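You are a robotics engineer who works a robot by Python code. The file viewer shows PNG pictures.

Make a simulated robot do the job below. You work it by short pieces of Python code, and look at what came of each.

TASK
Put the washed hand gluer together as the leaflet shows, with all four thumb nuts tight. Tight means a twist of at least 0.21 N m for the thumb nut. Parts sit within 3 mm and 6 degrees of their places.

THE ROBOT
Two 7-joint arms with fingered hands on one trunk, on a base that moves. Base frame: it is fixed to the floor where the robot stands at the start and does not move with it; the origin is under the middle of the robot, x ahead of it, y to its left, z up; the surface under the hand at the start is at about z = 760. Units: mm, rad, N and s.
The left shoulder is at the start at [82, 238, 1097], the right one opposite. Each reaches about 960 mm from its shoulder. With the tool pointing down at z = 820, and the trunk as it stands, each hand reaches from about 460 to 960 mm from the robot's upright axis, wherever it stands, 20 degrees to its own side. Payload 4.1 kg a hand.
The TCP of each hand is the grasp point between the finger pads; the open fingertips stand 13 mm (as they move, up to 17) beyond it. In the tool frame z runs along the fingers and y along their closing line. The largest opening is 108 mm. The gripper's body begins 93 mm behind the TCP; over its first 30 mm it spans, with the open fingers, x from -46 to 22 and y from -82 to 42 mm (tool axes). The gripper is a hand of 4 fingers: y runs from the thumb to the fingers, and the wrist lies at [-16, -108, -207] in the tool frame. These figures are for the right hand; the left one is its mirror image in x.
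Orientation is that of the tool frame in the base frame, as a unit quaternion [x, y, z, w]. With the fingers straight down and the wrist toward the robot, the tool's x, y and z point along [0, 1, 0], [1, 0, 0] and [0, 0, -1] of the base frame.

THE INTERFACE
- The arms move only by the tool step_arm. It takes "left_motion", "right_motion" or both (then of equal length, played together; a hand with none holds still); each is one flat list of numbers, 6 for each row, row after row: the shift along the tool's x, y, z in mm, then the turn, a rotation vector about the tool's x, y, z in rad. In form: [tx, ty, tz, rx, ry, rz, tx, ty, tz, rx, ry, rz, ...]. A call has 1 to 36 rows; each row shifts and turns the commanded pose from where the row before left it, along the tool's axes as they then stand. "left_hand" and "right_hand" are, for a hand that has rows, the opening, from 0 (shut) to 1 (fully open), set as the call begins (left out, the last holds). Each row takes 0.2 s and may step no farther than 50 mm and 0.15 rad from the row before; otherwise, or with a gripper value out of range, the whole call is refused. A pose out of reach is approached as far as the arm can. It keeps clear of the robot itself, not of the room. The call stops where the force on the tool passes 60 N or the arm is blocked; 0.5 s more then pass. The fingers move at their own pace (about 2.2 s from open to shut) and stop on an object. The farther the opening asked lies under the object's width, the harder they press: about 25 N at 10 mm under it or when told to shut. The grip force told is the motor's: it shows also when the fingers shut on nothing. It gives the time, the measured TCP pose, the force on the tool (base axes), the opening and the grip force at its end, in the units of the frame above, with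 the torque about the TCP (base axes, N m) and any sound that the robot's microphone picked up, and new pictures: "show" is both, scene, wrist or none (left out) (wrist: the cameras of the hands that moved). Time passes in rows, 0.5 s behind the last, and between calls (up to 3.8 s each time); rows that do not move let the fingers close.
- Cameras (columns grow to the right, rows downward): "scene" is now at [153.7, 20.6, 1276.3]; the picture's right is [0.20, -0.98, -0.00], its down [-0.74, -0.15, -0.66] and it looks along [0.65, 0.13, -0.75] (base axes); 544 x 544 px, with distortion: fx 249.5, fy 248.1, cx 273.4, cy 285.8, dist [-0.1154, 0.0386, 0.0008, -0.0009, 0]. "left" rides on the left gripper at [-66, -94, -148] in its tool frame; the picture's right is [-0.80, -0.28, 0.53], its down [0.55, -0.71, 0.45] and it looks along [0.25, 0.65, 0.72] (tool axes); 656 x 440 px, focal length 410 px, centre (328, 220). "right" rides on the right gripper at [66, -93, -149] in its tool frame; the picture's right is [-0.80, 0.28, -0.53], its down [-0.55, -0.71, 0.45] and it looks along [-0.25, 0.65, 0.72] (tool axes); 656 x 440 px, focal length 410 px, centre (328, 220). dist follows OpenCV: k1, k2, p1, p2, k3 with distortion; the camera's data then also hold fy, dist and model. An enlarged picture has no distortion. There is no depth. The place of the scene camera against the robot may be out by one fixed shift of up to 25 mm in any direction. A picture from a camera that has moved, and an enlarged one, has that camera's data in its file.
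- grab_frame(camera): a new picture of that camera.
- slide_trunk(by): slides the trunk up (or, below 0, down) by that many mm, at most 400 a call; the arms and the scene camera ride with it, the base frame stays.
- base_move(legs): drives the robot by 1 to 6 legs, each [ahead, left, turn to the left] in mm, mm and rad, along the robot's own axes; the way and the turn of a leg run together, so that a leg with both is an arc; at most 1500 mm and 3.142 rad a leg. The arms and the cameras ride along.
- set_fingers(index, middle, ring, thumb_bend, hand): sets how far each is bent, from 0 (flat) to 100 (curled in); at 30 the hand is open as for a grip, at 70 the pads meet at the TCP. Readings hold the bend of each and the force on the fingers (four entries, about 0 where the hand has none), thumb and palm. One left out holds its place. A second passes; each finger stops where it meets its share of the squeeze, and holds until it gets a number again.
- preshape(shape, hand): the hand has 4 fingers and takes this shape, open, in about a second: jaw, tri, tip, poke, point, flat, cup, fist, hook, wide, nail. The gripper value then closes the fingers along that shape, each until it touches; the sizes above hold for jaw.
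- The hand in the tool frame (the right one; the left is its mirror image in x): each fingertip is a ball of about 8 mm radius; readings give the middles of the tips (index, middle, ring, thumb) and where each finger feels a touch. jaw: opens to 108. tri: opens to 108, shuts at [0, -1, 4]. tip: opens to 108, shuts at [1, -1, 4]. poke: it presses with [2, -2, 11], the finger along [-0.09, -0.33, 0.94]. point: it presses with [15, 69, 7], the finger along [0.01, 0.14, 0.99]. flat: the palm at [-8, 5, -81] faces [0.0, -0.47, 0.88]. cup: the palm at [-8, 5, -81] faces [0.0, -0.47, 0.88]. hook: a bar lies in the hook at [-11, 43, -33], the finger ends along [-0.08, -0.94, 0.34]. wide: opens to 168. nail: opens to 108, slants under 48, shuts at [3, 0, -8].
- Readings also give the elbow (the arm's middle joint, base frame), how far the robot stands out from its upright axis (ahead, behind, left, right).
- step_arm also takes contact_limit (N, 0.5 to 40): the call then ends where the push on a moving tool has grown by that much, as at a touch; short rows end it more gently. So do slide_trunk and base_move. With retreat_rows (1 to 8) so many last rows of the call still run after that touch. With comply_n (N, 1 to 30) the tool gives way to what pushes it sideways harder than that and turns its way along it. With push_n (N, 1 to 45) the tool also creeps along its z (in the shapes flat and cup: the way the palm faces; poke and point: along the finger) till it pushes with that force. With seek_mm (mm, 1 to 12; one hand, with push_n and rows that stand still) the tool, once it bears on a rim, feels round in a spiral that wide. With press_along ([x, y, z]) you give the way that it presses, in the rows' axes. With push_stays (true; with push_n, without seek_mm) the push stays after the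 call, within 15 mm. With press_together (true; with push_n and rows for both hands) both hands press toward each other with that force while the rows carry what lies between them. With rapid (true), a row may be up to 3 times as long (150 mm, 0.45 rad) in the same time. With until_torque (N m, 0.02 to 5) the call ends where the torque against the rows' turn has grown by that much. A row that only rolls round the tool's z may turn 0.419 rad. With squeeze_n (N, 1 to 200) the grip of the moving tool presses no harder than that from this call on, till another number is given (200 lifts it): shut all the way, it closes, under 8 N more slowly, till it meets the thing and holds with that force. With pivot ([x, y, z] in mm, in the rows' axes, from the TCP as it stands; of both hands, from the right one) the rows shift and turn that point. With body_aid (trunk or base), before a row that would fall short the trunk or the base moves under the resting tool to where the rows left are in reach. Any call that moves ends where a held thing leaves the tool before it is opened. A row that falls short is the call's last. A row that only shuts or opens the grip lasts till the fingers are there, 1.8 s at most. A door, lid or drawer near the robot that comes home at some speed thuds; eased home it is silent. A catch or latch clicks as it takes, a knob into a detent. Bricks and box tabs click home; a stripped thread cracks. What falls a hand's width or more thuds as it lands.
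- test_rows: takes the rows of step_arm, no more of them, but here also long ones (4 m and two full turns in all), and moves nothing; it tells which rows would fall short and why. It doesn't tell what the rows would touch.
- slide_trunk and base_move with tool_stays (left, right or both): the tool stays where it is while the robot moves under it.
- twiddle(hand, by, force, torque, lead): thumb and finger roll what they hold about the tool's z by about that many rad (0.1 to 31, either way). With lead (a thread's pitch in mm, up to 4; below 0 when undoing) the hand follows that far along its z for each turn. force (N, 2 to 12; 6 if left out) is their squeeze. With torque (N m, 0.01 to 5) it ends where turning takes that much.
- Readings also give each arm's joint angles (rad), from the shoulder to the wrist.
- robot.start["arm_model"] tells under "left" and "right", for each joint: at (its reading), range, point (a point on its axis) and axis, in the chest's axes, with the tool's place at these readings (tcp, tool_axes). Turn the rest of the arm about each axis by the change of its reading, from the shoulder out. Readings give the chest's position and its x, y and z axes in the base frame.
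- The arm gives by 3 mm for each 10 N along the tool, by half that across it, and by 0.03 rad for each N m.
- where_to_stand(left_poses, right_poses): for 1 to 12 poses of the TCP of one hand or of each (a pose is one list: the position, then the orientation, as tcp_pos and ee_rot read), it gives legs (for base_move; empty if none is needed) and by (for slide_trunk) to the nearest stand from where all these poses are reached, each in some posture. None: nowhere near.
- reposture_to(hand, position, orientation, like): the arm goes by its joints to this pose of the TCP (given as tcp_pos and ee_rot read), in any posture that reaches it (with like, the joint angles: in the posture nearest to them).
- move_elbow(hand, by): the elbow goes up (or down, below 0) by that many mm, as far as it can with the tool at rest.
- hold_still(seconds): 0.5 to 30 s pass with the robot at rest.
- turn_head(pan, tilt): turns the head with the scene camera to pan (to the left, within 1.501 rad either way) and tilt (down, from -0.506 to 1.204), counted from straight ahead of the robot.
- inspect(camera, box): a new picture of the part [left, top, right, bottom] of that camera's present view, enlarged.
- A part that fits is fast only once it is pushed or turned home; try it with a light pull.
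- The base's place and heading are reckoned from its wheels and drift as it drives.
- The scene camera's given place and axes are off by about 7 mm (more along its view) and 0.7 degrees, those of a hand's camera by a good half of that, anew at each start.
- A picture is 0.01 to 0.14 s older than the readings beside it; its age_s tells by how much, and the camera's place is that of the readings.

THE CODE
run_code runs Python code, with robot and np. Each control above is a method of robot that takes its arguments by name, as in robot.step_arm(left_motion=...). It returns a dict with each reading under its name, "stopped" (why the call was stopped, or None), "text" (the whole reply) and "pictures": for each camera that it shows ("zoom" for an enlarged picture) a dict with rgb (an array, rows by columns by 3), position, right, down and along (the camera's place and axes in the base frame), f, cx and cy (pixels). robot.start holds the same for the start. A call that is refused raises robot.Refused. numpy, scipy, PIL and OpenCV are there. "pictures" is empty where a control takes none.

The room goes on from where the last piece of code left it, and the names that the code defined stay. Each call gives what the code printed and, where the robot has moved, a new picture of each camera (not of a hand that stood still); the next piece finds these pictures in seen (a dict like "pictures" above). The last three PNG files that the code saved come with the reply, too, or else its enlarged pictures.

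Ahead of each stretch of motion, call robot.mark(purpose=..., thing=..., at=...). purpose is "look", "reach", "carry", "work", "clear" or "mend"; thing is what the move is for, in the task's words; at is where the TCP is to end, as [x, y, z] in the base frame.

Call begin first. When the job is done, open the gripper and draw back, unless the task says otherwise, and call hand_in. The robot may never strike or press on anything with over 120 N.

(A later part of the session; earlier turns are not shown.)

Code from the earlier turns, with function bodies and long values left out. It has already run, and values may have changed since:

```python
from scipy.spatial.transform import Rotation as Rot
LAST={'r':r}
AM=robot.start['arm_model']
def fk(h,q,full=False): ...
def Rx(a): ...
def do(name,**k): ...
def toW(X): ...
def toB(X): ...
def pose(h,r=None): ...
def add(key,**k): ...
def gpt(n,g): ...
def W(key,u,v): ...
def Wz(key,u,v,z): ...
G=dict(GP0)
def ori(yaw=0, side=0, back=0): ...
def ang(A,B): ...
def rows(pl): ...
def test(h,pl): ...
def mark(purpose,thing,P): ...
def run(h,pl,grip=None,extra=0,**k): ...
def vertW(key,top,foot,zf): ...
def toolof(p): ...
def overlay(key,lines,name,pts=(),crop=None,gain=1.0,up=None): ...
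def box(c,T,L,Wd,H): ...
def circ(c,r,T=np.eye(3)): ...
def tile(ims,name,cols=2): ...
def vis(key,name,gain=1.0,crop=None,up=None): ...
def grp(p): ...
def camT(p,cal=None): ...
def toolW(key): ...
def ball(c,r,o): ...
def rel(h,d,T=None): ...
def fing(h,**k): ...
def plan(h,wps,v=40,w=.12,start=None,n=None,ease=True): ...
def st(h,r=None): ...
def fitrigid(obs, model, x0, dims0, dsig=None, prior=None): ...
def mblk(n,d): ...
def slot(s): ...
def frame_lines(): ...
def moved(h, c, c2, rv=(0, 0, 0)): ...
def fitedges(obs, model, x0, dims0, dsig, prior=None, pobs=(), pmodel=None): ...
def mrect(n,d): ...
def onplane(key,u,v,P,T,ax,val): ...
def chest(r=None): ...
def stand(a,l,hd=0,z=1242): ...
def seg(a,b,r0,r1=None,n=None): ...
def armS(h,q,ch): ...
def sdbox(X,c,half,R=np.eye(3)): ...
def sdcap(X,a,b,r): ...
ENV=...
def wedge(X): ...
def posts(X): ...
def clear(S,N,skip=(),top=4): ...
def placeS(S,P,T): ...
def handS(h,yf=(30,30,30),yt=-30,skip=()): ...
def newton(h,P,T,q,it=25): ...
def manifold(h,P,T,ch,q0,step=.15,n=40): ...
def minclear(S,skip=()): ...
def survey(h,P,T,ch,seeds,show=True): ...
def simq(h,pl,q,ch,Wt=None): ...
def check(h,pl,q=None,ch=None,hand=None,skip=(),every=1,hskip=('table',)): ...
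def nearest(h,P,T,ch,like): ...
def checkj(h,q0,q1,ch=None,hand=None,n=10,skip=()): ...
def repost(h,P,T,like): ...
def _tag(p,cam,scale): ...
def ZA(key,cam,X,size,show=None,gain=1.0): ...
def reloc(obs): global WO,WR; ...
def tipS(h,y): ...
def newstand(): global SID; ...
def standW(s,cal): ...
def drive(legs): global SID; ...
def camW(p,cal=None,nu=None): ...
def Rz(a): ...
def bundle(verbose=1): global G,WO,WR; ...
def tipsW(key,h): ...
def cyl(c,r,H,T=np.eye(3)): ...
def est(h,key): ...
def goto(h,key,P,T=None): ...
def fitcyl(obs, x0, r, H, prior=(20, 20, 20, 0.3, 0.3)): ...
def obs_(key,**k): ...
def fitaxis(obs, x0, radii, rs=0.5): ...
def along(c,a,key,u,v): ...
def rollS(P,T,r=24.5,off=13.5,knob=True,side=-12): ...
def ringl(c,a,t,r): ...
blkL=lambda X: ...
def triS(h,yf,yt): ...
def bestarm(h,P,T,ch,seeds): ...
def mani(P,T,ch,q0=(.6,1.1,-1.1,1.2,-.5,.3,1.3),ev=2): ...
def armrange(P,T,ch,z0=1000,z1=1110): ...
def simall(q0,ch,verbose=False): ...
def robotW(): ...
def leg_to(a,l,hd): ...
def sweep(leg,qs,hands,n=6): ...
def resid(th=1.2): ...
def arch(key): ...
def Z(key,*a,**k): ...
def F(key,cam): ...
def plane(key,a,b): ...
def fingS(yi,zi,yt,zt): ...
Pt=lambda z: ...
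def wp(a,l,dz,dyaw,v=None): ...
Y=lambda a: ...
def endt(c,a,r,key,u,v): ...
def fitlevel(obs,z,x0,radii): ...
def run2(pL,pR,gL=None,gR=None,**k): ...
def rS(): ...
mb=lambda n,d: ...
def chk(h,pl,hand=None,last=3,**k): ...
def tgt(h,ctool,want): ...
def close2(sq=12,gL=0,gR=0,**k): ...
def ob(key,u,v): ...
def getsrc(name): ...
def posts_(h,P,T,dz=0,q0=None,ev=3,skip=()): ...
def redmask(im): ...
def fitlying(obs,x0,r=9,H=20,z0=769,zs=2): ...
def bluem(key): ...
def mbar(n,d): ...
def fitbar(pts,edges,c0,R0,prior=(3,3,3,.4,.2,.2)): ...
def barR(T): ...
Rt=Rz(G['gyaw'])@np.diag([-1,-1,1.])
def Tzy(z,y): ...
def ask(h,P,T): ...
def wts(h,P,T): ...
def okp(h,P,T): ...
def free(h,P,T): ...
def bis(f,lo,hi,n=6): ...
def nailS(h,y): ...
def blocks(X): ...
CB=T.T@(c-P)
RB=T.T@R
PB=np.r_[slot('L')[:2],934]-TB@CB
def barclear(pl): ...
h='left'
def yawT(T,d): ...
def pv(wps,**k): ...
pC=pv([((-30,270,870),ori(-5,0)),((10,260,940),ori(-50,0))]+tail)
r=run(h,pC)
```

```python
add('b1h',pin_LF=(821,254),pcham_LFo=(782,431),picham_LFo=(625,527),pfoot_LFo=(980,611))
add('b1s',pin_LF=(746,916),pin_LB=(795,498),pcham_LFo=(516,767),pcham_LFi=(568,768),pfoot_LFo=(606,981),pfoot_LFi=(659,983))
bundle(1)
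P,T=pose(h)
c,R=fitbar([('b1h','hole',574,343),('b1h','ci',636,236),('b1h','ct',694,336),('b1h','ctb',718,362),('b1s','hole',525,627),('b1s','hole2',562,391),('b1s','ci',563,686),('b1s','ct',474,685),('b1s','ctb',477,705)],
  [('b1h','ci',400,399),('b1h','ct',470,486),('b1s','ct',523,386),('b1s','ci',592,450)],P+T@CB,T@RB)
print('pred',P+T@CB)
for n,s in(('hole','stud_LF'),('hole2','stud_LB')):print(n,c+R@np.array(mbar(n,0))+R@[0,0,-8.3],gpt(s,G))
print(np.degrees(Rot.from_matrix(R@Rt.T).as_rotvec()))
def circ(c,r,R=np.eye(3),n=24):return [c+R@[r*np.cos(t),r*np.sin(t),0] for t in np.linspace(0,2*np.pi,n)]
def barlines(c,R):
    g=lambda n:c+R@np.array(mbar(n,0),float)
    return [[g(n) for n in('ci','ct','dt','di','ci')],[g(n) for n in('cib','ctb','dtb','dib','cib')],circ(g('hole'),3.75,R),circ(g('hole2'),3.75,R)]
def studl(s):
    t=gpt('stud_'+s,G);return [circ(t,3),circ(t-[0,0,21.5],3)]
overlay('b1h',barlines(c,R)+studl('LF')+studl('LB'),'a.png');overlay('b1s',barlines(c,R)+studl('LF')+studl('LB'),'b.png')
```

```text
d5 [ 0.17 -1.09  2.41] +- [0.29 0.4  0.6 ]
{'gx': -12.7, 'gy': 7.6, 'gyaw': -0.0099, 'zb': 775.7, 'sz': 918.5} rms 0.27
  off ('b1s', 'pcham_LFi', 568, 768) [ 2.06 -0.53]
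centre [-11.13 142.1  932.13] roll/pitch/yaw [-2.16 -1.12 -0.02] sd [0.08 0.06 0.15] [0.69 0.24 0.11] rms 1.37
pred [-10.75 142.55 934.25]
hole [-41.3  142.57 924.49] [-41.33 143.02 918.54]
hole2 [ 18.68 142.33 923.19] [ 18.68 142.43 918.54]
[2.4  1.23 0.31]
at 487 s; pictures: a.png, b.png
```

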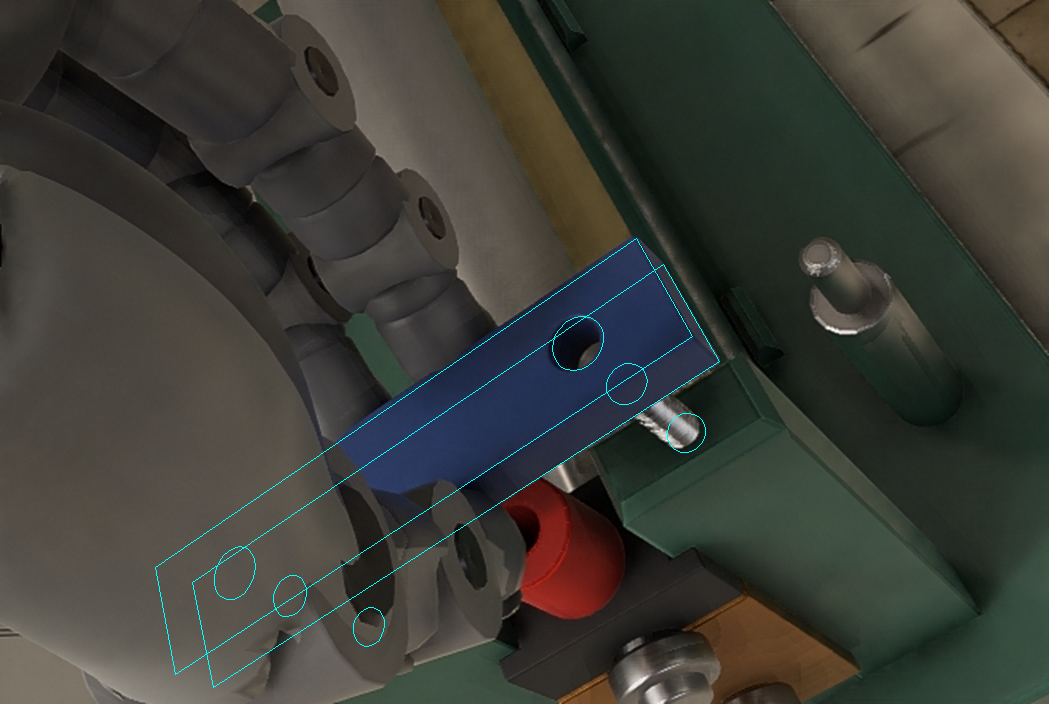

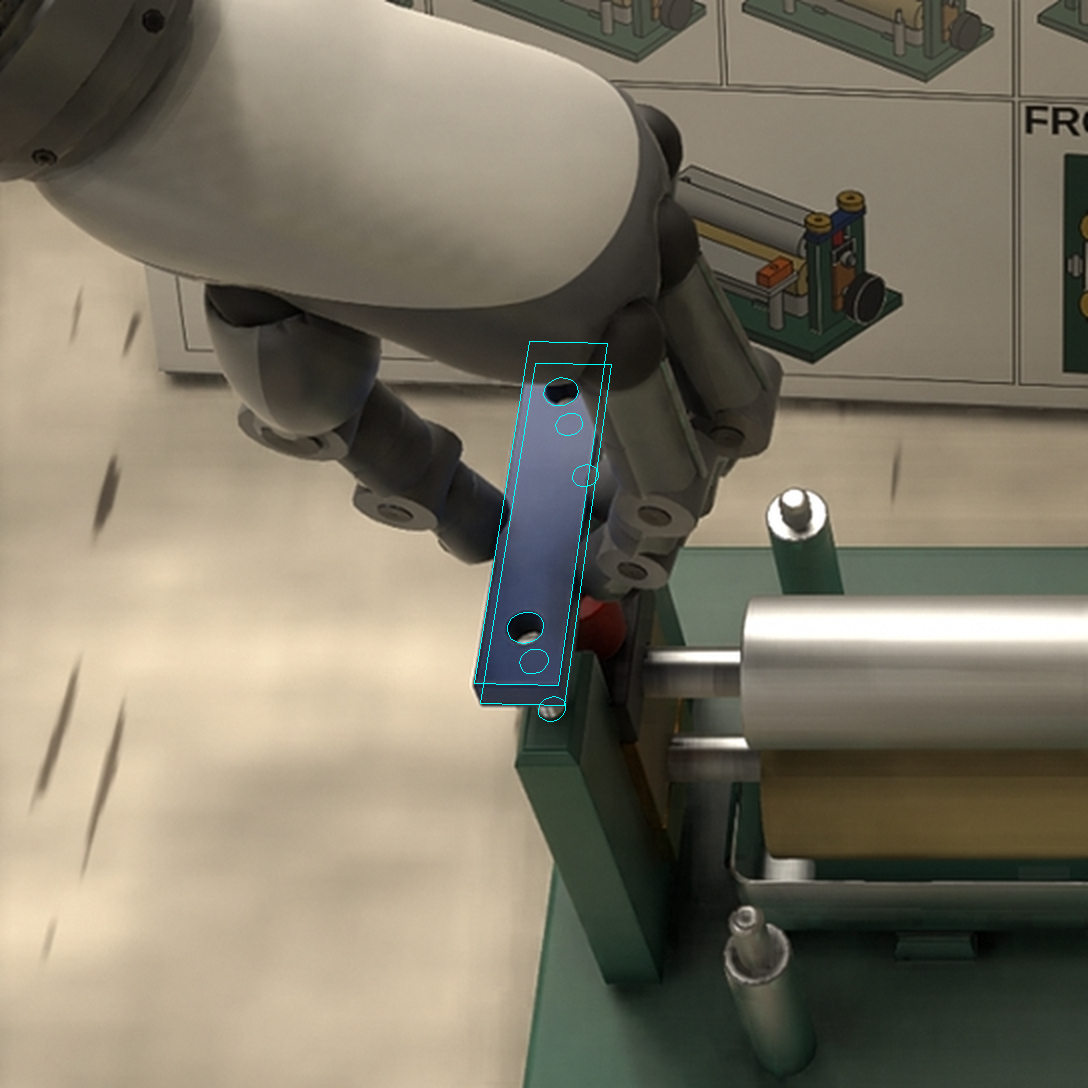

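```python
P,T=pose(h)
dR=Rot.from_rotvec(np.radians([-1.2,-1.0,-0.3])).as_matrix()
tc=np.r_[slot('L')[:2],0]+[0,0,c[2]]
T1=dR@T;P1=tc+dR@(P-c)
print(P1-P)
mark('carry','blue bar',P1-[0,0,26])
pl=plan(h,[(P1-[0,0,3],T1,3),(P1-[0,0,14],T1,3),(P1-[0,0,27],T1,4)],ease=False)
r=run(h,pl,contact_limit=3.5)
print(r['stopped'],r['left_fingertips'])
Z('b1h2','left',[250,170,500,380],'a.png')
```

```text
[-0.21  0.66 -0.03]
STOPPED: stopped in row 8 (left hand): the force on the tool changed by as much as was asked; the commanded pose now lies on the row's line, as far along as the tool got
left t 490.1 P [-14.93 143.15 908.1 ] F [-0.24 -0.77  0.2 ] M [-0.01 -0.03  0.  ] w 13.4 grip 12.5 ff [5.5, 6.1, 0.1, 0.1, 11.1, 0.1]
   q [1.365, 1.145, -1.967, 2.239, 1.236, -0.272, -0.209] elbow [-118.68  506.38 1326.3 ] chest z 1296.2
   left_touch [[-9.4, 8.5, 4.5], [9.4, 8.5, 4.5], None, [0.2, -9.0, 2.3]]
   err [-1.11  1.04  1.93] rot deg [-0.12 -0.23 -0.29]
    ["left joints allow a turn about the tool's z of: [0.0, -2.094]", "stopped in row 8 (left hand): the force on the tool changed by as much as was asked; the commanded pose now lies on the row's line, as far along as the tool got"]
stopped in row 8 (left hand): the force on the tool changed by as much as was asked; the commanded pose now lies on the row's line, as far along as the tool got [[-9.2, 13.6, 2.9], [9.1, 13.8, 4.0], [27.6, -5.7, -71.2], [-0.9, -15.1, 2.5]]
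at 491 s; pictures: scene, left, a.png
```

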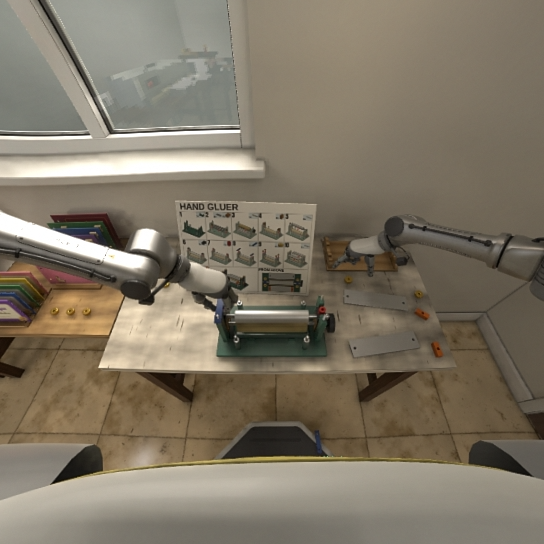

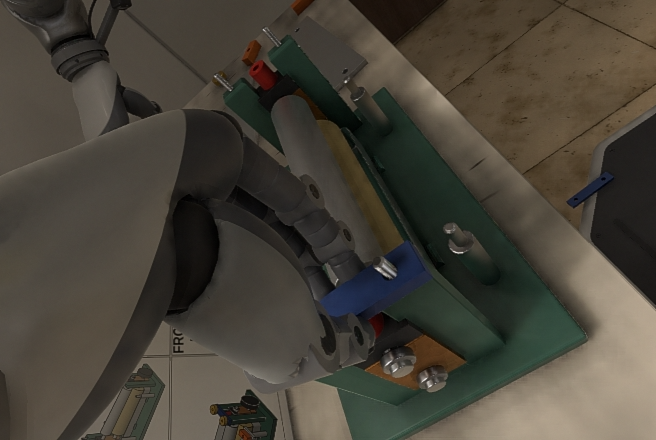

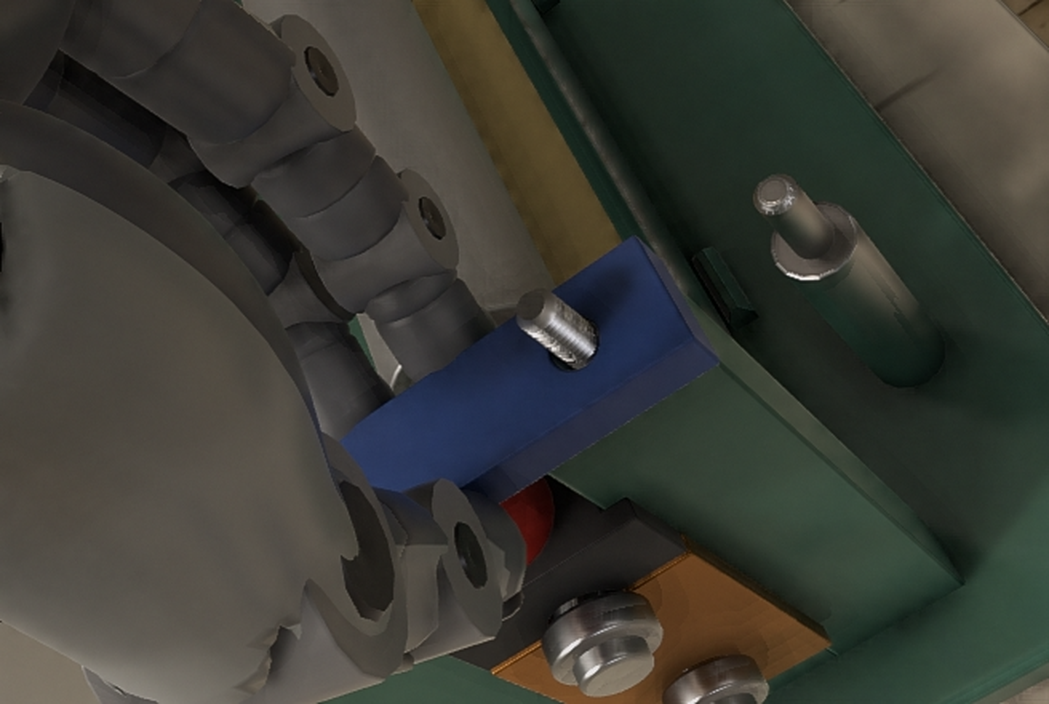

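```python
for n in ['armS','clear','Tzy','ask','wts','free','bis','nearest','manifold','nailS','handS']:
    try:print(getsrc(n))
    except Exception as e:print(n,e)
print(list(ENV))
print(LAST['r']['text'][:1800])
```

```text
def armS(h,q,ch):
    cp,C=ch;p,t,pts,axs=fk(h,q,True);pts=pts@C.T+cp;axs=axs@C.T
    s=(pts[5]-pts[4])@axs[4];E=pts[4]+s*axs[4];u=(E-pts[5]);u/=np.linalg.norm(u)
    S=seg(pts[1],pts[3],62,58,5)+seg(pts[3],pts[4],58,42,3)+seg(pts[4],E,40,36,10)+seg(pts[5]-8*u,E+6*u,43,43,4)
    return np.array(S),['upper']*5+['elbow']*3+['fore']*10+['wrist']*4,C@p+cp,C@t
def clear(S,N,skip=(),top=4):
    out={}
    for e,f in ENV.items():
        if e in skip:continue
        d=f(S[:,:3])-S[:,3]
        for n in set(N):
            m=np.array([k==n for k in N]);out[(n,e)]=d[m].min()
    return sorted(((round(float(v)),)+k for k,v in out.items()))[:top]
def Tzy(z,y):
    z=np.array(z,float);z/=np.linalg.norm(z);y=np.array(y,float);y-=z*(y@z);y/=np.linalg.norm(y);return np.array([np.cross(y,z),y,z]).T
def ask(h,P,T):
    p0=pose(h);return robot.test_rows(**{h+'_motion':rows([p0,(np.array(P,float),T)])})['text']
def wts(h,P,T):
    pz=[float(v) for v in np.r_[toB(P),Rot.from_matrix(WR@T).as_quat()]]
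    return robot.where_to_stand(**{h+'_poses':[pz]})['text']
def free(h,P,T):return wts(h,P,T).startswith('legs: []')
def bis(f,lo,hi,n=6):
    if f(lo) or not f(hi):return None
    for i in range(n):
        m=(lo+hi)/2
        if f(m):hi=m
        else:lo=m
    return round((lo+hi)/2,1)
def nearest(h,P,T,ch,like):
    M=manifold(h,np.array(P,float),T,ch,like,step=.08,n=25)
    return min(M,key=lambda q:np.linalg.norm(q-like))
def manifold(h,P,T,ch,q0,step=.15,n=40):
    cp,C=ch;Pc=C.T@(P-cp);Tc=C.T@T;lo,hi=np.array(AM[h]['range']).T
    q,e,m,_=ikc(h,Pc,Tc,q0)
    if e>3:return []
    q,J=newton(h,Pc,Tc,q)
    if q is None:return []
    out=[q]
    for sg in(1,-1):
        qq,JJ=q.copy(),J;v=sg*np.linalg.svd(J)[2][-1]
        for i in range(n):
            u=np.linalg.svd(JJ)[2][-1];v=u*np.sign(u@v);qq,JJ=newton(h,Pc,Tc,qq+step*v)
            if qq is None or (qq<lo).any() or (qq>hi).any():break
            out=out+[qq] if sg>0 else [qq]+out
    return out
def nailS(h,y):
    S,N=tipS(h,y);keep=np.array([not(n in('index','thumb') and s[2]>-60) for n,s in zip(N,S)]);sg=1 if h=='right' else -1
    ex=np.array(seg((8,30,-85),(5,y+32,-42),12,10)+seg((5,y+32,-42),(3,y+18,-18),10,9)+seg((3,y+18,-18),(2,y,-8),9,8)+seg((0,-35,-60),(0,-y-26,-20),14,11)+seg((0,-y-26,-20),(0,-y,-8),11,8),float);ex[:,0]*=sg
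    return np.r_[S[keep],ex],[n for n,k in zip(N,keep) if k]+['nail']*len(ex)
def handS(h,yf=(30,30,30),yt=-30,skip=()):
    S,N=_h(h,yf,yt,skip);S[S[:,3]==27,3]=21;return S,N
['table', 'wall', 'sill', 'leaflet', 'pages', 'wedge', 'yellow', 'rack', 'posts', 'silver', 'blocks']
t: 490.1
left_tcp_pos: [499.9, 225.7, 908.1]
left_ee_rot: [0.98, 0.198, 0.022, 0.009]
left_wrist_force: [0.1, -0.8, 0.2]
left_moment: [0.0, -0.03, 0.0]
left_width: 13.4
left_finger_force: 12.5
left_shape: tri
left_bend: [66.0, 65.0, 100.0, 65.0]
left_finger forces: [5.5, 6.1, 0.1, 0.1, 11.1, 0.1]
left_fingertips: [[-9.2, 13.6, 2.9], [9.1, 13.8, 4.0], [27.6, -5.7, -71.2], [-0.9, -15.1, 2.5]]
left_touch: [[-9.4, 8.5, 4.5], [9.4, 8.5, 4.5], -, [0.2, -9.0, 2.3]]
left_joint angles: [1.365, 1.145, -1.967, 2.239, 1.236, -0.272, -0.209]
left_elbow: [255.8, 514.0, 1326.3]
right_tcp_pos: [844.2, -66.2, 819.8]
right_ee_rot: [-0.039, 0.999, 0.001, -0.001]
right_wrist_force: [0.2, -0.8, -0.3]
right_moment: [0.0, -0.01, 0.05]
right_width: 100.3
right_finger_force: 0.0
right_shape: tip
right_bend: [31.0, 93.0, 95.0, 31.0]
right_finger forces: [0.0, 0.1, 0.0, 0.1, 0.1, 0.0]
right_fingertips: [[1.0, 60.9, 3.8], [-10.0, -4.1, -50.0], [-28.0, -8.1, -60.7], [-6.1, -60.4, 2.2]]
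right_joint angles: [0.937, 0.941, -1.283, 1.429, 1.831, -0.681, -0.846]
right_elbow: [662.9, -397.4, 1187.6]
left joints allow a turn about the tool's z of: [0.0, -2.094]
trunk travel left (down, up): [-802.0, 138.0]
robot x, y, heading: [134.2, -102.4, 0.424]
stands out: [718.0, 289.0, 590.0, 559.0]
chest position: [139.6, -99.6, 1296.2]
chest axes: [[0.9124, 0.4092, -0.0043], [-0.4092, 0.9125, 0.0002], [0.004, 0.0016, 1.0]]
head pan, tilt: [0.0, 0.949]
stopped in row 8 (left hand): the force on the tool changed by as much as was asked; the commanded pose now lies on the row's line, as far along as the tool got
at 491 s; pictures: none, as the robot has not moved
```

```python
Xb=np.array([-299.5,-186,262.5])
ZA('dk1','left',Xb,110,'a.png',gain=1.6)
ZA('dk2','scene',Xb+[20,120,0],130,'b.png',gain=1.6)
RA=np.array([-483.2,-5.4])
ring=[[np.r_[RA+287*np.array([np.cos(t),np.sin(t)]),254] for t in np.linspace(-1.2,1.0,60)]]
overlay('dk1',ring,'a.png',pts=[[-269.6,-183.6,262.5],[-329.4,-188.5,262.5]],gain=1.8);overlay('dk2',ring,'b.png',pts=[[-269.6,-183.6,262.5],[-329.4,-188.5,262.5]],gain=1.8)
```

```text
at 494 s; pictures: a.png, b.png
```

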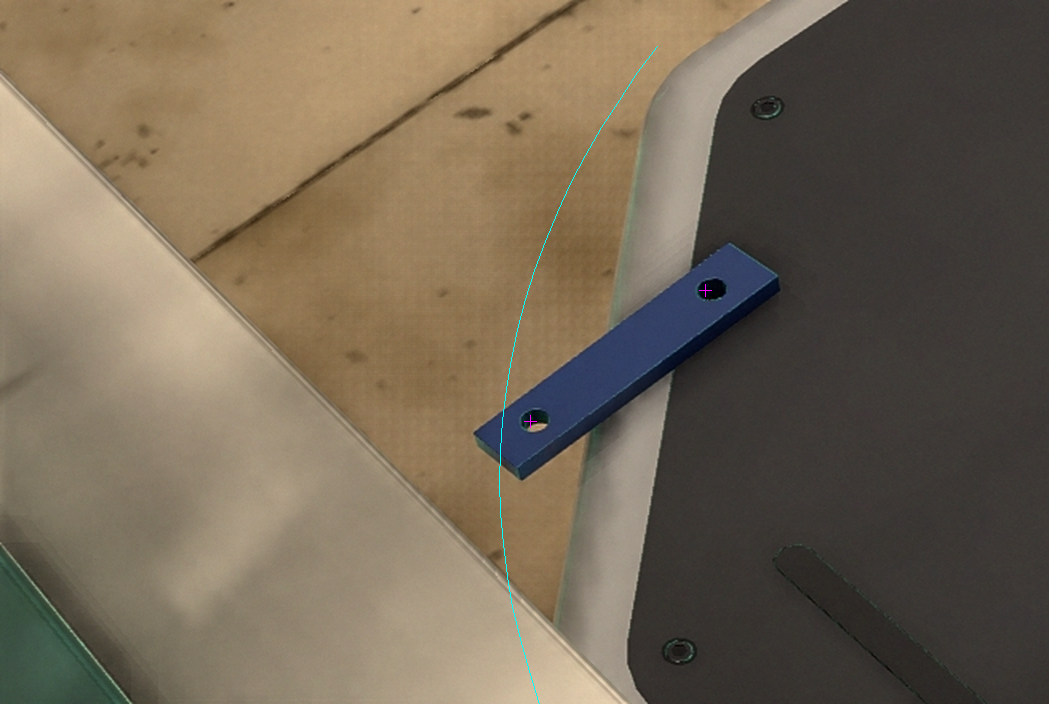

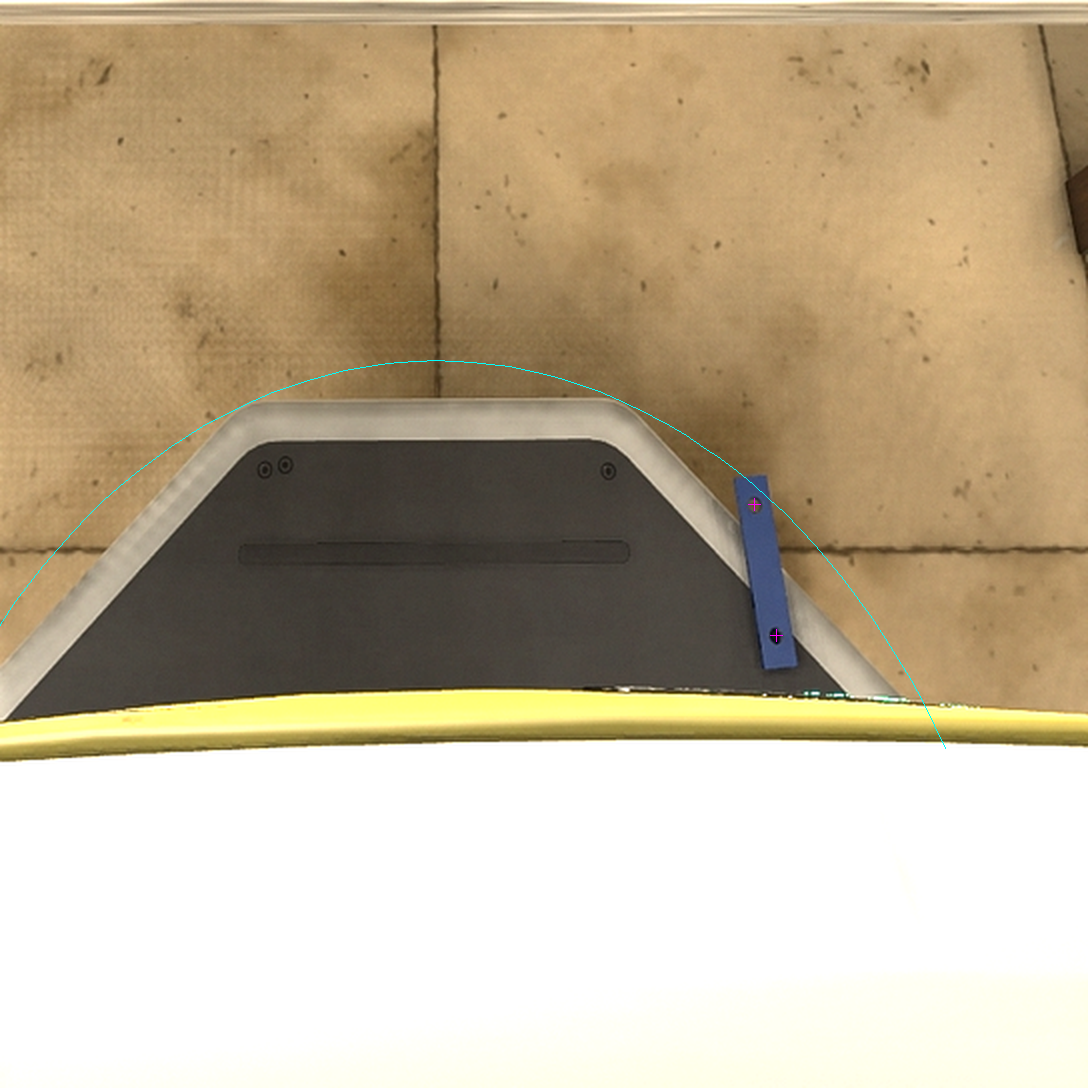

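```python
F('sc','scene')
print('leg foot',Wz('sc',365,402,0),'left',Wz('sc',188,401,0))
import inspect as _i
for X in([-130,-400,700],[-130,-400,740],[-160,-400,740],[-100,-400,600]):print(X,ENV['table'](np.array([X],float)))
cp,C=chest();print('shoulder',(fk('right',np.array(LAST['r']['right_joint angles']),True)[2]@C.T+cp)[:2])
print(AM['right']['range'])
for dz in(-330,-400,-480):
  for P,y in(((-290,-185,268),95),((-255,-210,264),35)):
    print(dz,P,y);M=posts_('right',P,ori(y),dz,q0=[0.,0.5,-0.5,1.2,0.5,-0.3,0.],ev=4)
```

```text
leg foot [-103.32 -509.25    0.  ] left [-87.   478.07   0.  ]
[-130, -400, 700] [-60.]
[-130, -400, 740] [-20.]
[-160, -400, 740] [-20.]
[-100, -400, 600] [-160.]
shoulder [[-411.96 -171.55 1296.38]
 [-394.68 -242.54 1304.81]]
[[-1.15192, 2.96706], [-0.40143, 2.56563], [-2.56563, 2.56563], [0.03491, 2.51327], [-2.86234, 2.86234], [-2.00713, 2.00713], [-3.00197, 3.00197]]
-330 (-290, -185, 268) 95
     [-0.42 -0.34  0.24  1.79  0.36 -1.67 -2.14] lim2 0.06 el [-519. -118.  619.] (-332, 'wrist', 'table')
     [-0.5  -0.05 -0.07  1.83  0.59 -1.51 -1.84] lim2 0.35 el [-566. -212.  614.] (-333, 'wrist', 'table')
     [-0.47  0.26 -0.36  1.86  0.76 -1.26 -1.56] lim4 0.66 el [-571. -324.  624.] (-333, 'wrist', 'table')
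     [-0.36  0.56 -0.67  1.88  0.86 -0.97 -1.3 ] lim4 0.64 el [-529. -425.  646.] (-333, 'wrist', 'table')
     [-0.17  0.77 -1.02  1.88  0.85 -0.69 -1.03] lim4 0.63 el [-460. -490.  674.] (-332, 'wrist', 'table')
     [ 0.05  0.87 -1.36  1.87  0.71 -0.45 -0.7 ] lim4 0.64 el [-390. -519.  697.] (-331, 'wrist', 'table')
     [ 0.21  0.9  -1.63  1.83  0.44 -0.28 -0.32] lim4 0.69 el [-339. -524.  712.] (-330, 'wrist', 'table')
     [ 0.32  0.9  -1.79  1.75  0.08 -0.17  0.11] lim4 0.76 el [-309. -522.  719.] (-333, 'wrist', 'table')
     [ 0.37  0.89 -1.87  1.67 -0.31 -0.09  0.54] lim3 0.70 el [-292. -518.  722.] (-350, 'wrist', 'table')
     [ 0.39  0.88 -1.86  1.6  -0.71 -0.02  0.97] lim3 0.70 el [-284. -515.  722.] (-363, 'wrist', 'table')
     [ 0.37  0.88 -1.77  1.54 -1.13  0.07  1.37] lim3 0.79 el [-289. -515.  720.] (-370, 'wrist', 'table')
     [ 0.22  0.88 -1.48  1.52 -1.49  0.27  1.59] lim4 0.99 el [-333. -518.  707.] (-371, 'wrist', 'table')
-330 (-255, -210, 264) 35
     [-0.59 -0.36  0.21  1.87  0.53 -1.04 -1.39] lim2 0.05 el [-569. -106.  642.] (-337, 'wrist', 'table')
     [-0.65 -0.07 -0.1   1.86  0.52 -0.82 -1.04] lim2 0.33 el [-617. -198.  641.] (-336, 'wrist', 'table')
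     [-0.63  0.2  -0.36  1.84  0.4  -0.62 -0.64] lim1 0.52 el [-626. -291.  646.] (-335, 'wrist', 'table')
     [-0.57  0.4  -0.58  1.8   0.17 -0.47 -0.2 ] lim1 0.58 el [-609. -363.  654.] (-333, 'wrist', 'table')
     [-0.49  0.54 -0.75  1.74 -0.12 -0.38  0.25] lim1 0.66 el [-581. -413.  662.] (-343, 'wrist', 'table')
     [-0.4   0.66 -0.9   1.68 -0.43 -0.33  0.71] lim1 0.75 el [-547. -451.  670.] (-360, 'wrist', 'table')
     [-0.28  0.76 -1.07  1.63 -0.73 -0.35  1.17] lim1 0.87 el [-503. -485.  679.] (-372, 'wrist', 'table')
     [-0.08  0.85 -1.35  1.61 -0.92 -0.45  1.59] lim4 0.90 el [-435. -513.  692.] (-375, 'wrist', 'table')
     [ 0.19  0.89 -1.73  1.61 -0.97 -0.63  1.91] lim3 0.84 el [-350. -521.  706.] (-372, 'wrist', 'table')
     [ 0.47  0.82 -2.13  1.61 -0.93 -0.84  2.17] lim3 0.43 el [-262. -498.  717.] (-368, 'wrist', 'table')
     [ 0.7   0.65 -2.52  1.61 -0.82 -1.06  2.42] lim3 0.04 el [-182. -442.  723.] (-360, 'wrist', 'table')
-400 (-290, -185, 268) 95
     [-0.47 -0.4   0.21  2.03  0.33 -1.85 -2.08] lim2 0.00 el [-529.  -96.  561.] (-332, 'wrist', 'table')
     [-0.55 -0.09 -0.07  2.07  0.56 -1.69 -1.77] lim2 0.31 el [-582. -195.  553.] (-333, 'wrist', 'table')
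     [-0.54  0.25 -0.32  2.1   0.73 -1.44 -1.48] lim4 0.42 el [-594. -317.  563.] (-333, 'wrist', 'table')
     [-0.44  0.57 -0.59  2.11  0.81 -1.14 -1.21] lim4 0.40 el [-556. -429.  589.] (-333, 'wrist', 'table')
     [-0.25  0.82 -0.91  2.12  0.79 -0.84 -0.94] lim4 0.39 el [-486. -506.  624.] (-332, 'wrist', 'table')
     [-0.02  0.97 -1.26  2.11  0.66 -0.6  -0.65] lim4 0.40 el [-411. -543.  654.] (-331, 'wrist', 'table')
     [ 0.2   1.02 -1.57  2.07  0.42 -0.42 -0.3 ] lim4 0.44 el [-349. -553.  675.] (-329, 'wrist', 'table')
     [ 0.36  1.02 -1.8   2.01  0.1  -0.3   0.1 ] lim4 0.50 el [-304. -551.  689.] (-332, 'wrist', 'table')
     [ 0.48  1.01 -1.96  1.94 -0.25 -0.22  0.52] lim4 0.58 el [-270. -544.  697.] (-349, 'wrist', 'table')
     [ 0.57  0.98 -2.05  1.86 -0.63 -0.18  0.96] lim3 0.51 el [-243. -534.  704.] (-363, 'wrist', 'table')
     [ 0.67  0.94 -2.14  1.81 -0.99 -0.17  1.41] lim3 0.43 el [-213. -521.  710.] (-370, 'wrist', 'table')
     [ 0.84  0.84 -2.33  1.78 -1.26 -0.28  1.83] lim3 0.23 el [-159. -486.  723.] (-369, 'wrist', 'table')
-400 (-255, -210, 264) 35
     [-0.67 -0.39  0.15  2.1   0.46 -1.19 -1.3 ] lim2 0.01 el [-585.  -87.  588.] (-337, 'wrist', 'table')
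     [-0.73 -0.08 -0.13  2.1   0.45 -0.97 -0.95] lim2 0.32 el [-640. -188.  587.] (-336, 'wrist', 'table')
     [-0.71  0.22 -0.37  2.08  0.33 -0.77 -0.55] lim4 0.44 el [-651. -295.  594.] (-335, 'wrist', 'table')
     [-0.63  0.47 -0.58  2.04  0.12 -0.62 -0.13] lim4 0.47 el [-629. -383.  606.] (-333, 'wrist', 'table')
     [-0.53  0.65 -0.77  1.99 -0.14 -0.53  0.32] lim4 0.52 el [-590. -448.  619.] (-345, 'wrist', 'table')
     [-0.4   0.81 -0.97  1.94 -0.41 -0.5   0.77] lim4 0.57 el [-539. -496.  633.] (-362, 'wrist', 'table')
     [-0.21  0.93 -1.22  1.91 -0.64 -0.54  1.2 ] lim4 0.61 el [-474. -532.  648.] (-372, 'wrist', 'table')
     [ 0.06  1.   -1.55  1.89 -0.79 -0.66  1.57] lim4 0.62 el [-393. -551.  664.] (-375, 'wrist', 'table')
     [ 0.36  0.99 -1.94  1.88 -0.85 -0.82  1.86] lim3 0.63 el [-306. -544.  679.] (-373, 'wrist', 'table')
     [ 0.65  0.88 -2.33  1.87 -0.84 -1.01  2.13] lim3 0.24 el [-216. -508.  689.] (-368, 'wrist', 'table')
-480 (-290, -185, 268) 95
     [-0.54 -0.3   0.04  2.3   0.43 -2.   -1.84] lim6 0.01 el [-560. -123.  481.] (-337, 'elbow', 'table')
     [-0.59  0.04 -0.17  2.33  0.65 -1.78 -1.52] lim4 0.18 el [-602. -239.  479.] (-339, 'elbow', 'table')
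     [-0.54  0.4  -0.39  2.35  0.77 -1.49 -1.24] lim4 0.16 el [-597. -369.  500.] (-333, 'wrist', 'table')
     [-0.42  0.73 -0.64  2.36  0.8  -1.17 -0.98] lim4 0.15 el [-544. -478.  539.] (-332, 'wrist', 'table')
     [-0.22  0.97 -0.96  2.36  0.72 -0.89 -0.73] lim4 0.15 el [-467. -545.  582.] (-331, 'wrist', 'table')
     [ 0.04  1.1  -1.31  2.35  0.56 -0.67 -0.45] lim4 0.16 el [-394. -573.  617.] (-330, 'wrist', 'table')
     [ 0.28  1.15 -1.64  2.31  0.32 -0.51 -0.13] lim4 0.20 el [-332. -579.  643.] (-329, 'wrist', 'table')
     [ 0.49  1.15 -1.91  2.25  0.02 -0.4   0.23] lim4 0.26 el [-281. -573.  661.] (-338, 'wrist', 'table')
     [ 0.66  1.11 -2.11  2.18 -0.32 -0.33  0.64] lim4 0.33 el [-238. -561.  674.] (-354, 'wrist', 'table')
     [ 0.81  1.05 -2.27  2.11 -0.66 -0.31  1.07] lim3 0.30 el [-197. -542.  686.] (-366, 'wrist', 'table')
     [ 0.97  0.95 -2.44  2.06 -0.97 -0.36  1.51] lim3 0.12 el [-147. -508.  699.] (-371, 'wrist', 'table')
-480 (-255, -210, 264) 35
     [-0.75 -0.36  0.02  2.35  0.4  -1.33 -1.14] lim2 0.04 el [-610.  -91.  520.] (-336, 'wrist', 'table')
     [-0.78 -0.01 -0.21  2.34  0.36 -1.11 -0.78] lim4 0.17 el [-662. -207.  520.] (-335, 'wrist', 'table')
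     [-0.75  0.31 -0.42  2.32  0.24 -0.91 -0.38] lim4 0.19 el [-666. -325.  532.] (-334, 'wrist', 'table')
     [-0.66  0.59 -0.62  2.29  0.04 -0.77  0.03] lim4 0.22 el [-633. -422.  551.] (-334, 'wrist', 'table')
     [-0.52  0.81 -0.83  2.25 -0.19 -0.7   0.46] lim4 0.26 el [-578. -494.  572.] (-351, 'wrist', 'table')
     [-0.33  0.98 -1.08  2.21 -0.42 -0.69  0.88] lim4 0.30 el [-509. -544.  594.] (-365, 'wrist', 'table')
     [-0.07  1.1  -1.4   2.18 -0.61 -0.74  1.26] lim4 0.33 el [-431. -572.  615.] (-373, 'wrist', 'table')
     [ 0.24  1.13 -1.76  2.17 -0.73 -0.84  1.57] lim4 0.35 el [-348. -577.  633.] (-375, 'wrist', 'table')
     [ 0.56  1.08 -2.15  2.15 -0.79 -0.99  1.84] lim4 0.36 el [-262. -559.  648.] (-373, 'wrist', 'table')
     [ 0.84  0.91 -2.52  2.14 -0.8  -1.18  2.12] lim3 0.04 el [-172. -508.  659.] (-369, 'wrist', 'table')
at 496 s; pictures: none, as the robot has not moved
```

```python
print('side wall',Wz('sc',478,322,0),Wz('sc',540,405,0))
ENV0=dict(ENV)
def boxd(lo,hi):
    lo=np.array(lo,float);hi=np.array(hi,float)
    def f(X):
        d=np.maximum(lo-X,X-hi);return np.linalg.norm(np.maximum(d,0),axis=1)+np.minimum(d.max(1),0)
    return f
ENV['table']=boxd([-137,-545,0],[410,525,760])
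def deckd(X):
    d=np.c_[np.linalg.norm(X[:,:2]-RA,axis=1)-287,X[:,2]-254];return np.linalg.norm(np.maximum(d,0),axis=1)+np.minimum(d.max(1),0)
ENV['deck']=deckd
ENV['sidetable']=boxd([100,560,0],[410,1400,760])
DZ=-280
PL0,TL0=pose('left')
PLp=np.array([130,375,850.]);TLp=ori(-55)
pL=plan('left',[(PL0+[0,0,22],TL0,12),(PL0+[5,45,45],TL0,30),((80,300,915),ori(-65)),(PLp,TLp)])
qL=chk('left',pL,hand=triS('left',30,-30))
# trunk down with the left tool staying
cp,C=chest();q=qL[-1]
for dz in(0,-70,-140,-210,-280):
    q=simq('left',[(PLp+[0,0,-dz-70*(dz<0)],TLp),(PLp+[0,0,-dz],TLp)],q,(cp,C))[-1]
    S,N,p,t=armS('left',q,(cp+[0,0,dz],C));print(dz,q.round(2),S[5,:3].round(),clear(S,N,(),2))
PR0,TR0=pose('right')
pR=plan('right',[((120,-290,860),ori(72)),((-130,-400,860),ori(80)),((-250,-410,800),ori(88)),((-290,-300,680),ori(95)),((-298,-200,268-DZ+70),ori(95))],v=45)
qR=check('right',pR,hand=tipS('right',61),every=2,hskip=())
```

```text
side wall [  377.31 -1432.42     0.  ] [ -157.95 -1535.61     0.  ]
left 14 rows; min lim 0.23 min clear [(16, 'index', 'posts', '0'), (18, 'index', 'posts', '1')] q_end [ 1.14  1.25 -1.71  1.61  2.17 -0.36 -0.87]
0 [ 1.14  1.25 -1.71  1.61  2.17 -0.36 -0.87] [-166.  540. 1292.] [(127, 'wrist', 'pages'), (204, 'fore', 'pages')]
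-70 [ 1.29  1.35 -1.76  1.73  2.14 -0.41 -0.77] [-181.  550. 1272.] [(127, 'wrist', 'pages'), (204, 'fore', 'pages')]
-140 [ 1.42  1.44 -1.77  1.81  2.13 -0.5  -0.69] [-202.  557. 1240.] [(127, 'wrist', 'pages'), (204, 'fore', 'pages')]
-210 [ 1.54  1.51 -1.75  1.85  2.15 -0.62 -0.63] [-223.  561. 1198.] [(127, 'wrist', 'pages'), (203, 'fore', 'pages')]
-280 [ 1.64  1.56 -1.71  1.85  2.18 -0.76 -0.59] [-241.  563. 1150.] [(127, 'wrist', 'pages'), (203, 'fore', 'pages')]
0 [ 179. -265.  820.] [ 0.94  0.94 -1.28  1.43  1.83 -0.68 -0.85] lim5 1.03 el [-128. -494. 1188.] (191, 'wrist', 'rack') (27, 'index', 'rack') 
2 [ 137. -283.  855.] [ 0.93  1.1  -1.3   1.65  1.8  -0.66 -0.77] lim4 0.86 el [-159. -534. 1221.] (235, 'wrist', 'rack') (81, 'index', 'rack') 
4 [  57. -322.  860.] [ 0.84  1.29 -1.31  1.88  1.81 -0.6  -0.82] lim4 0.63 el [-217. -578. 1249.] (264, 'wrist', 'table') (88, 'index', 'table') 
6 [ -23. -363.  860.] [ 0.72  1.47 -1.3   2.03  1.88 -0.54 -0.98] lim4 0.48 el [-275. -607. 1279.] (263, 'wrist', 'table') (88, 'index', 'table') 
8 [-106. -395.  860.] [ 0.59  1.63 -1.29  2.16  1.98 -0.48 -1.19] lim4 0.35 el [-326. -621. 1315.] (263, 'wrist', 'table') (88, 'index', 'table') 
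10 [-192. -406.  843.] [ 0.45  1.71 -1.34  2.25  2.02 -0.4  -1.41] lim4 0.26 el [-358. -624. 1334.] (250, 'wrist', 'table') (85, 'index', 'table') 
12 [-258. -406.  786.] [ 0.33  1.64 -1.42  2.22  1.94 -0.32 -1.57] lim4 0.30 el [-364. -627. 1301.] (214, 'wrist', 'table') (104, 'curled', 'table') 
14 [-281. -350.  722.] [ 0.28  1.44 -1.57  2.18  1.23 -0.2  -1.02] lim4 0.33 el [-355. -618. 1223.] (165, 'wrist', 'table') (105, 'curled', 'table') 
16 [-293. -281.  665.] [ 0.1   1.2  -1.42  2.08  0.88 -0.34 -0.8 ] lim4 0.43 el [-381. -590. 1131.] (127, 'wrist', 'table') (103, 'palm', 'table') 
18 [-298. -214.  625.] [ 0.02  0.99 -1.35  1.98  0.72 -0.44 -0.71] lim4 0.53 el [-401. -548. 1060.] (108, 'wrist', 'table') (100, 'palm', 'table') 
19 [-298. -200.  618.] [ 0.01  0.95 -1.34  1.96  0.69 -0.46 -0.7 ] lim4 0.55 el [-403. -538. 1048.] (105, 'wrist', 'table') (100, 'palm', 'table')
at 496 s; pictures: none, as the robot has not moved
```

```python
pLr=[pL[0]]*3+pL
n=max(len(pLr),len(pR));pLr=pLr+[pLr[-1]]*(n-len(pLr))
print(robot.test_rows(left_motion=rows(pLr),right_motion=rows(pR+[pR[-1]]*(n-len(pR))))['text'])
```

```text
every row is in reach
left fingertips at the last pose, as now bent (base frame): [[545.0, 482.0, 846.0], [554.0, 497.0, 846.0], [547.0, 522.0, 921.0], [524.0, 504.0, 847.0]]
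right fingertips at the last pose, as now bent (base frame): [[352.0, -151.0, 615.0], [394.0, -203.0, 669.0], [411.0, -198.0, 678.0], [419.0, -254.0, 616.0]]
at 498 s; pictures: scene
```

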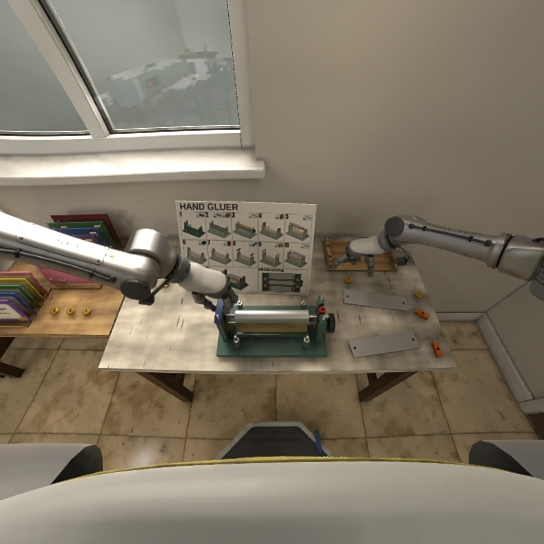

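```python
mark('clear','blue bar',PLp)
r=run('left',[pL[0]]*3+pL,grip=0.45)
mark('mend','blue bar',pR[-1][0])
r=do('preshape',shape='nail',hand='right')
pR=plan('right',[((120,-290,860),ori(72)),((-130,-400,860),ori(80)),((-250,-410,800),ori(88)),((-290,-300,680),ori(95)),((-298,-200,268-DZ+70),ori(95))],v=45)
r=run('right',pR,grip=0.3)
print(r['right_fingertips'])
ZA('bl','scene',np.array([-12,142,915.]),90,'a.png')
```

```text
left t 504.4 P [131.92 376.38 851.5 ] F [-0.34 -0.51  0.6 ] M [-0.   -0.01  0.02] w 47.0 grip 0.0 ff [0.0, 0.0, 0.1, 0.0, 0.0, 0.0]
   q [1.136, 1.255, -1.689, 1.621, 2.149, -0.372, -0.853] elbow [-167.04  542.17 1288.1 ] chest z 1292.2
   err [1.92 1.38 1.5 ] rot deg [-0.25  0.21  0.12]
    ["left joints allow a turn about the tool's z of: [2.618, -0.175]"]
right t 510.7 P [-298.75 -200.91  619.5 ] F [-0.2   0.53 -0.3 ] M [-0.04 -0.01 -0.02] w 32.6 grip 0.1 ff [0.0, 0.0, 0.1, 0.0, 0.1, 0.1]
   q [0.012, 0.953, -1.342, 1.963, 0.695, -0.461, -0.695] elbow [-401.86 -537.72 1044.3 ] chest z 1291.9
   err [-0.75 -0.91  1.5 ] rot deg [ 0.13  0.09 -0.13]
    ["right joints allow a turn about the tool's z of: [1.571, -3.84]"]
[[1.5, 24.9, -7.8], [-10.0, -3.2, -50.3], [-28.0, -8.1, -60.7], [-1.0, -23.9, -8.8]]
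at 511 s; pictures: scene, right, left, a.png
```

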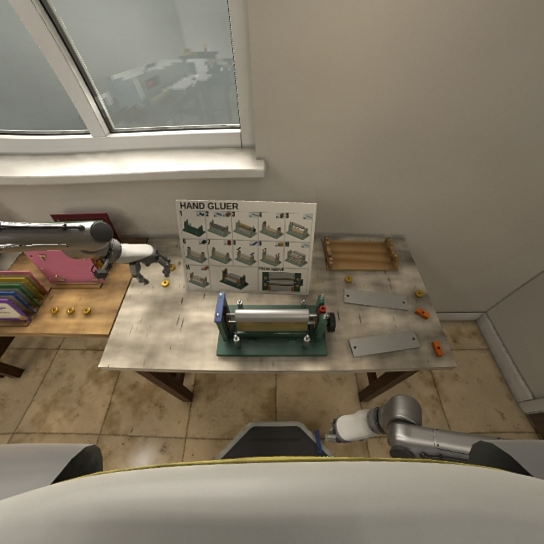

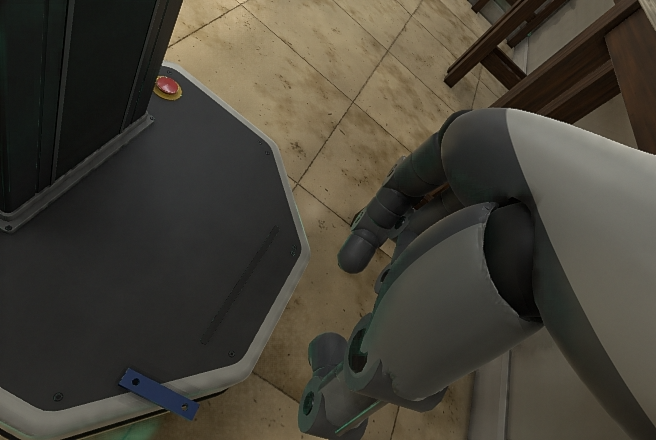

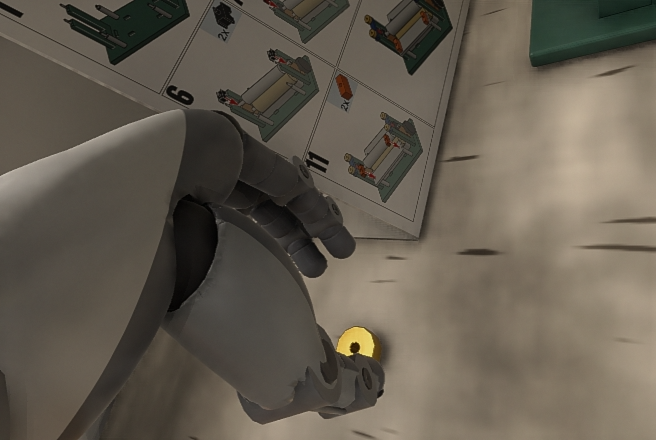

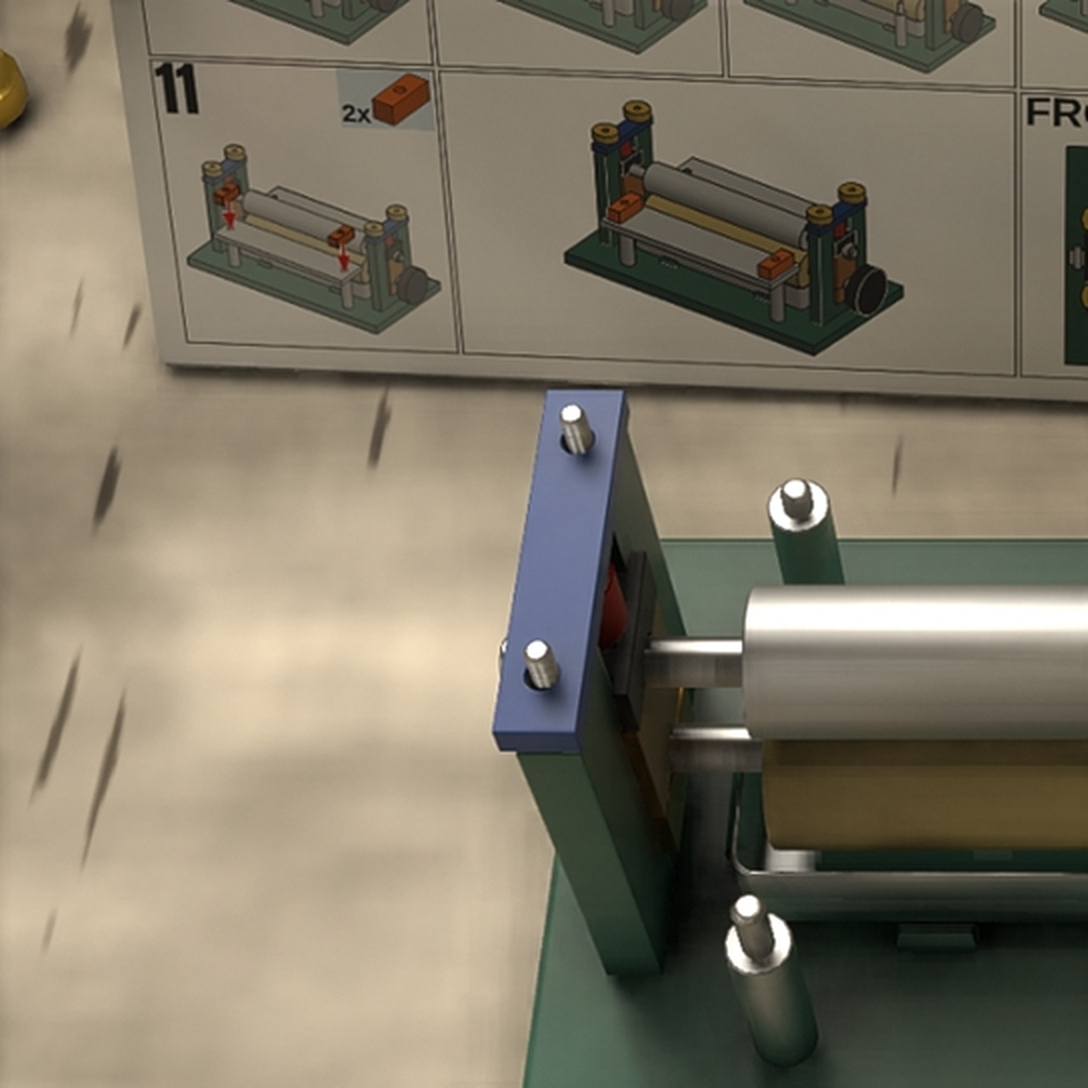

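```python
ZA('dk3','right',Xb,90,'b.png',gain=1.6)
ZA('nA','left',np.array([166.7,382,773.7]),70,None)
mark('mend','blue bar',[-298,-200,339])
r=do('slide_trunk',by=-280.,tool_stays='left');st('left',r);st('right',r);print(r['stopped'])
ZA('dk4','right',Xb,200,'a.png',gain=1.6)
ZA('dk5','scene',Xb,100,'c.png',gain=1.4)
```

```text
left t 515.4 P [130.78 375.8  851.8 ] F [ 0.19 -0.31  0.2 ] M [ 0.02 -0.03 -0.01] w 47.0 grip 0.0 ff [0.0, 0.1, 0.1, 0.1, 0.0, 0.0]
   q [1.632, 1.552, -1.693, 1.843, 2.178, -0.764, -0.585] elbow [-240.89  562.8  1148.2 ] chest z 1017.2
right t 515.4 P [-299.14 -201.06  338.8 ] F [-0.39 -0.37 -0.7 ] M [0.01 0.   0.  ] w 32.6 grip 0.1 ff [0.0, 0.1, 0.0, 0.1, 0.1, 0.0]
   q [0.005, 0.941, -1.328, 1.948, 0.714, -0.464, -0.723] elbow [-402.66 -534.62  766.5 ] chest z 1017.2
None
at 515 s; pictures: scene, right, b.png, a.png, c.png
```

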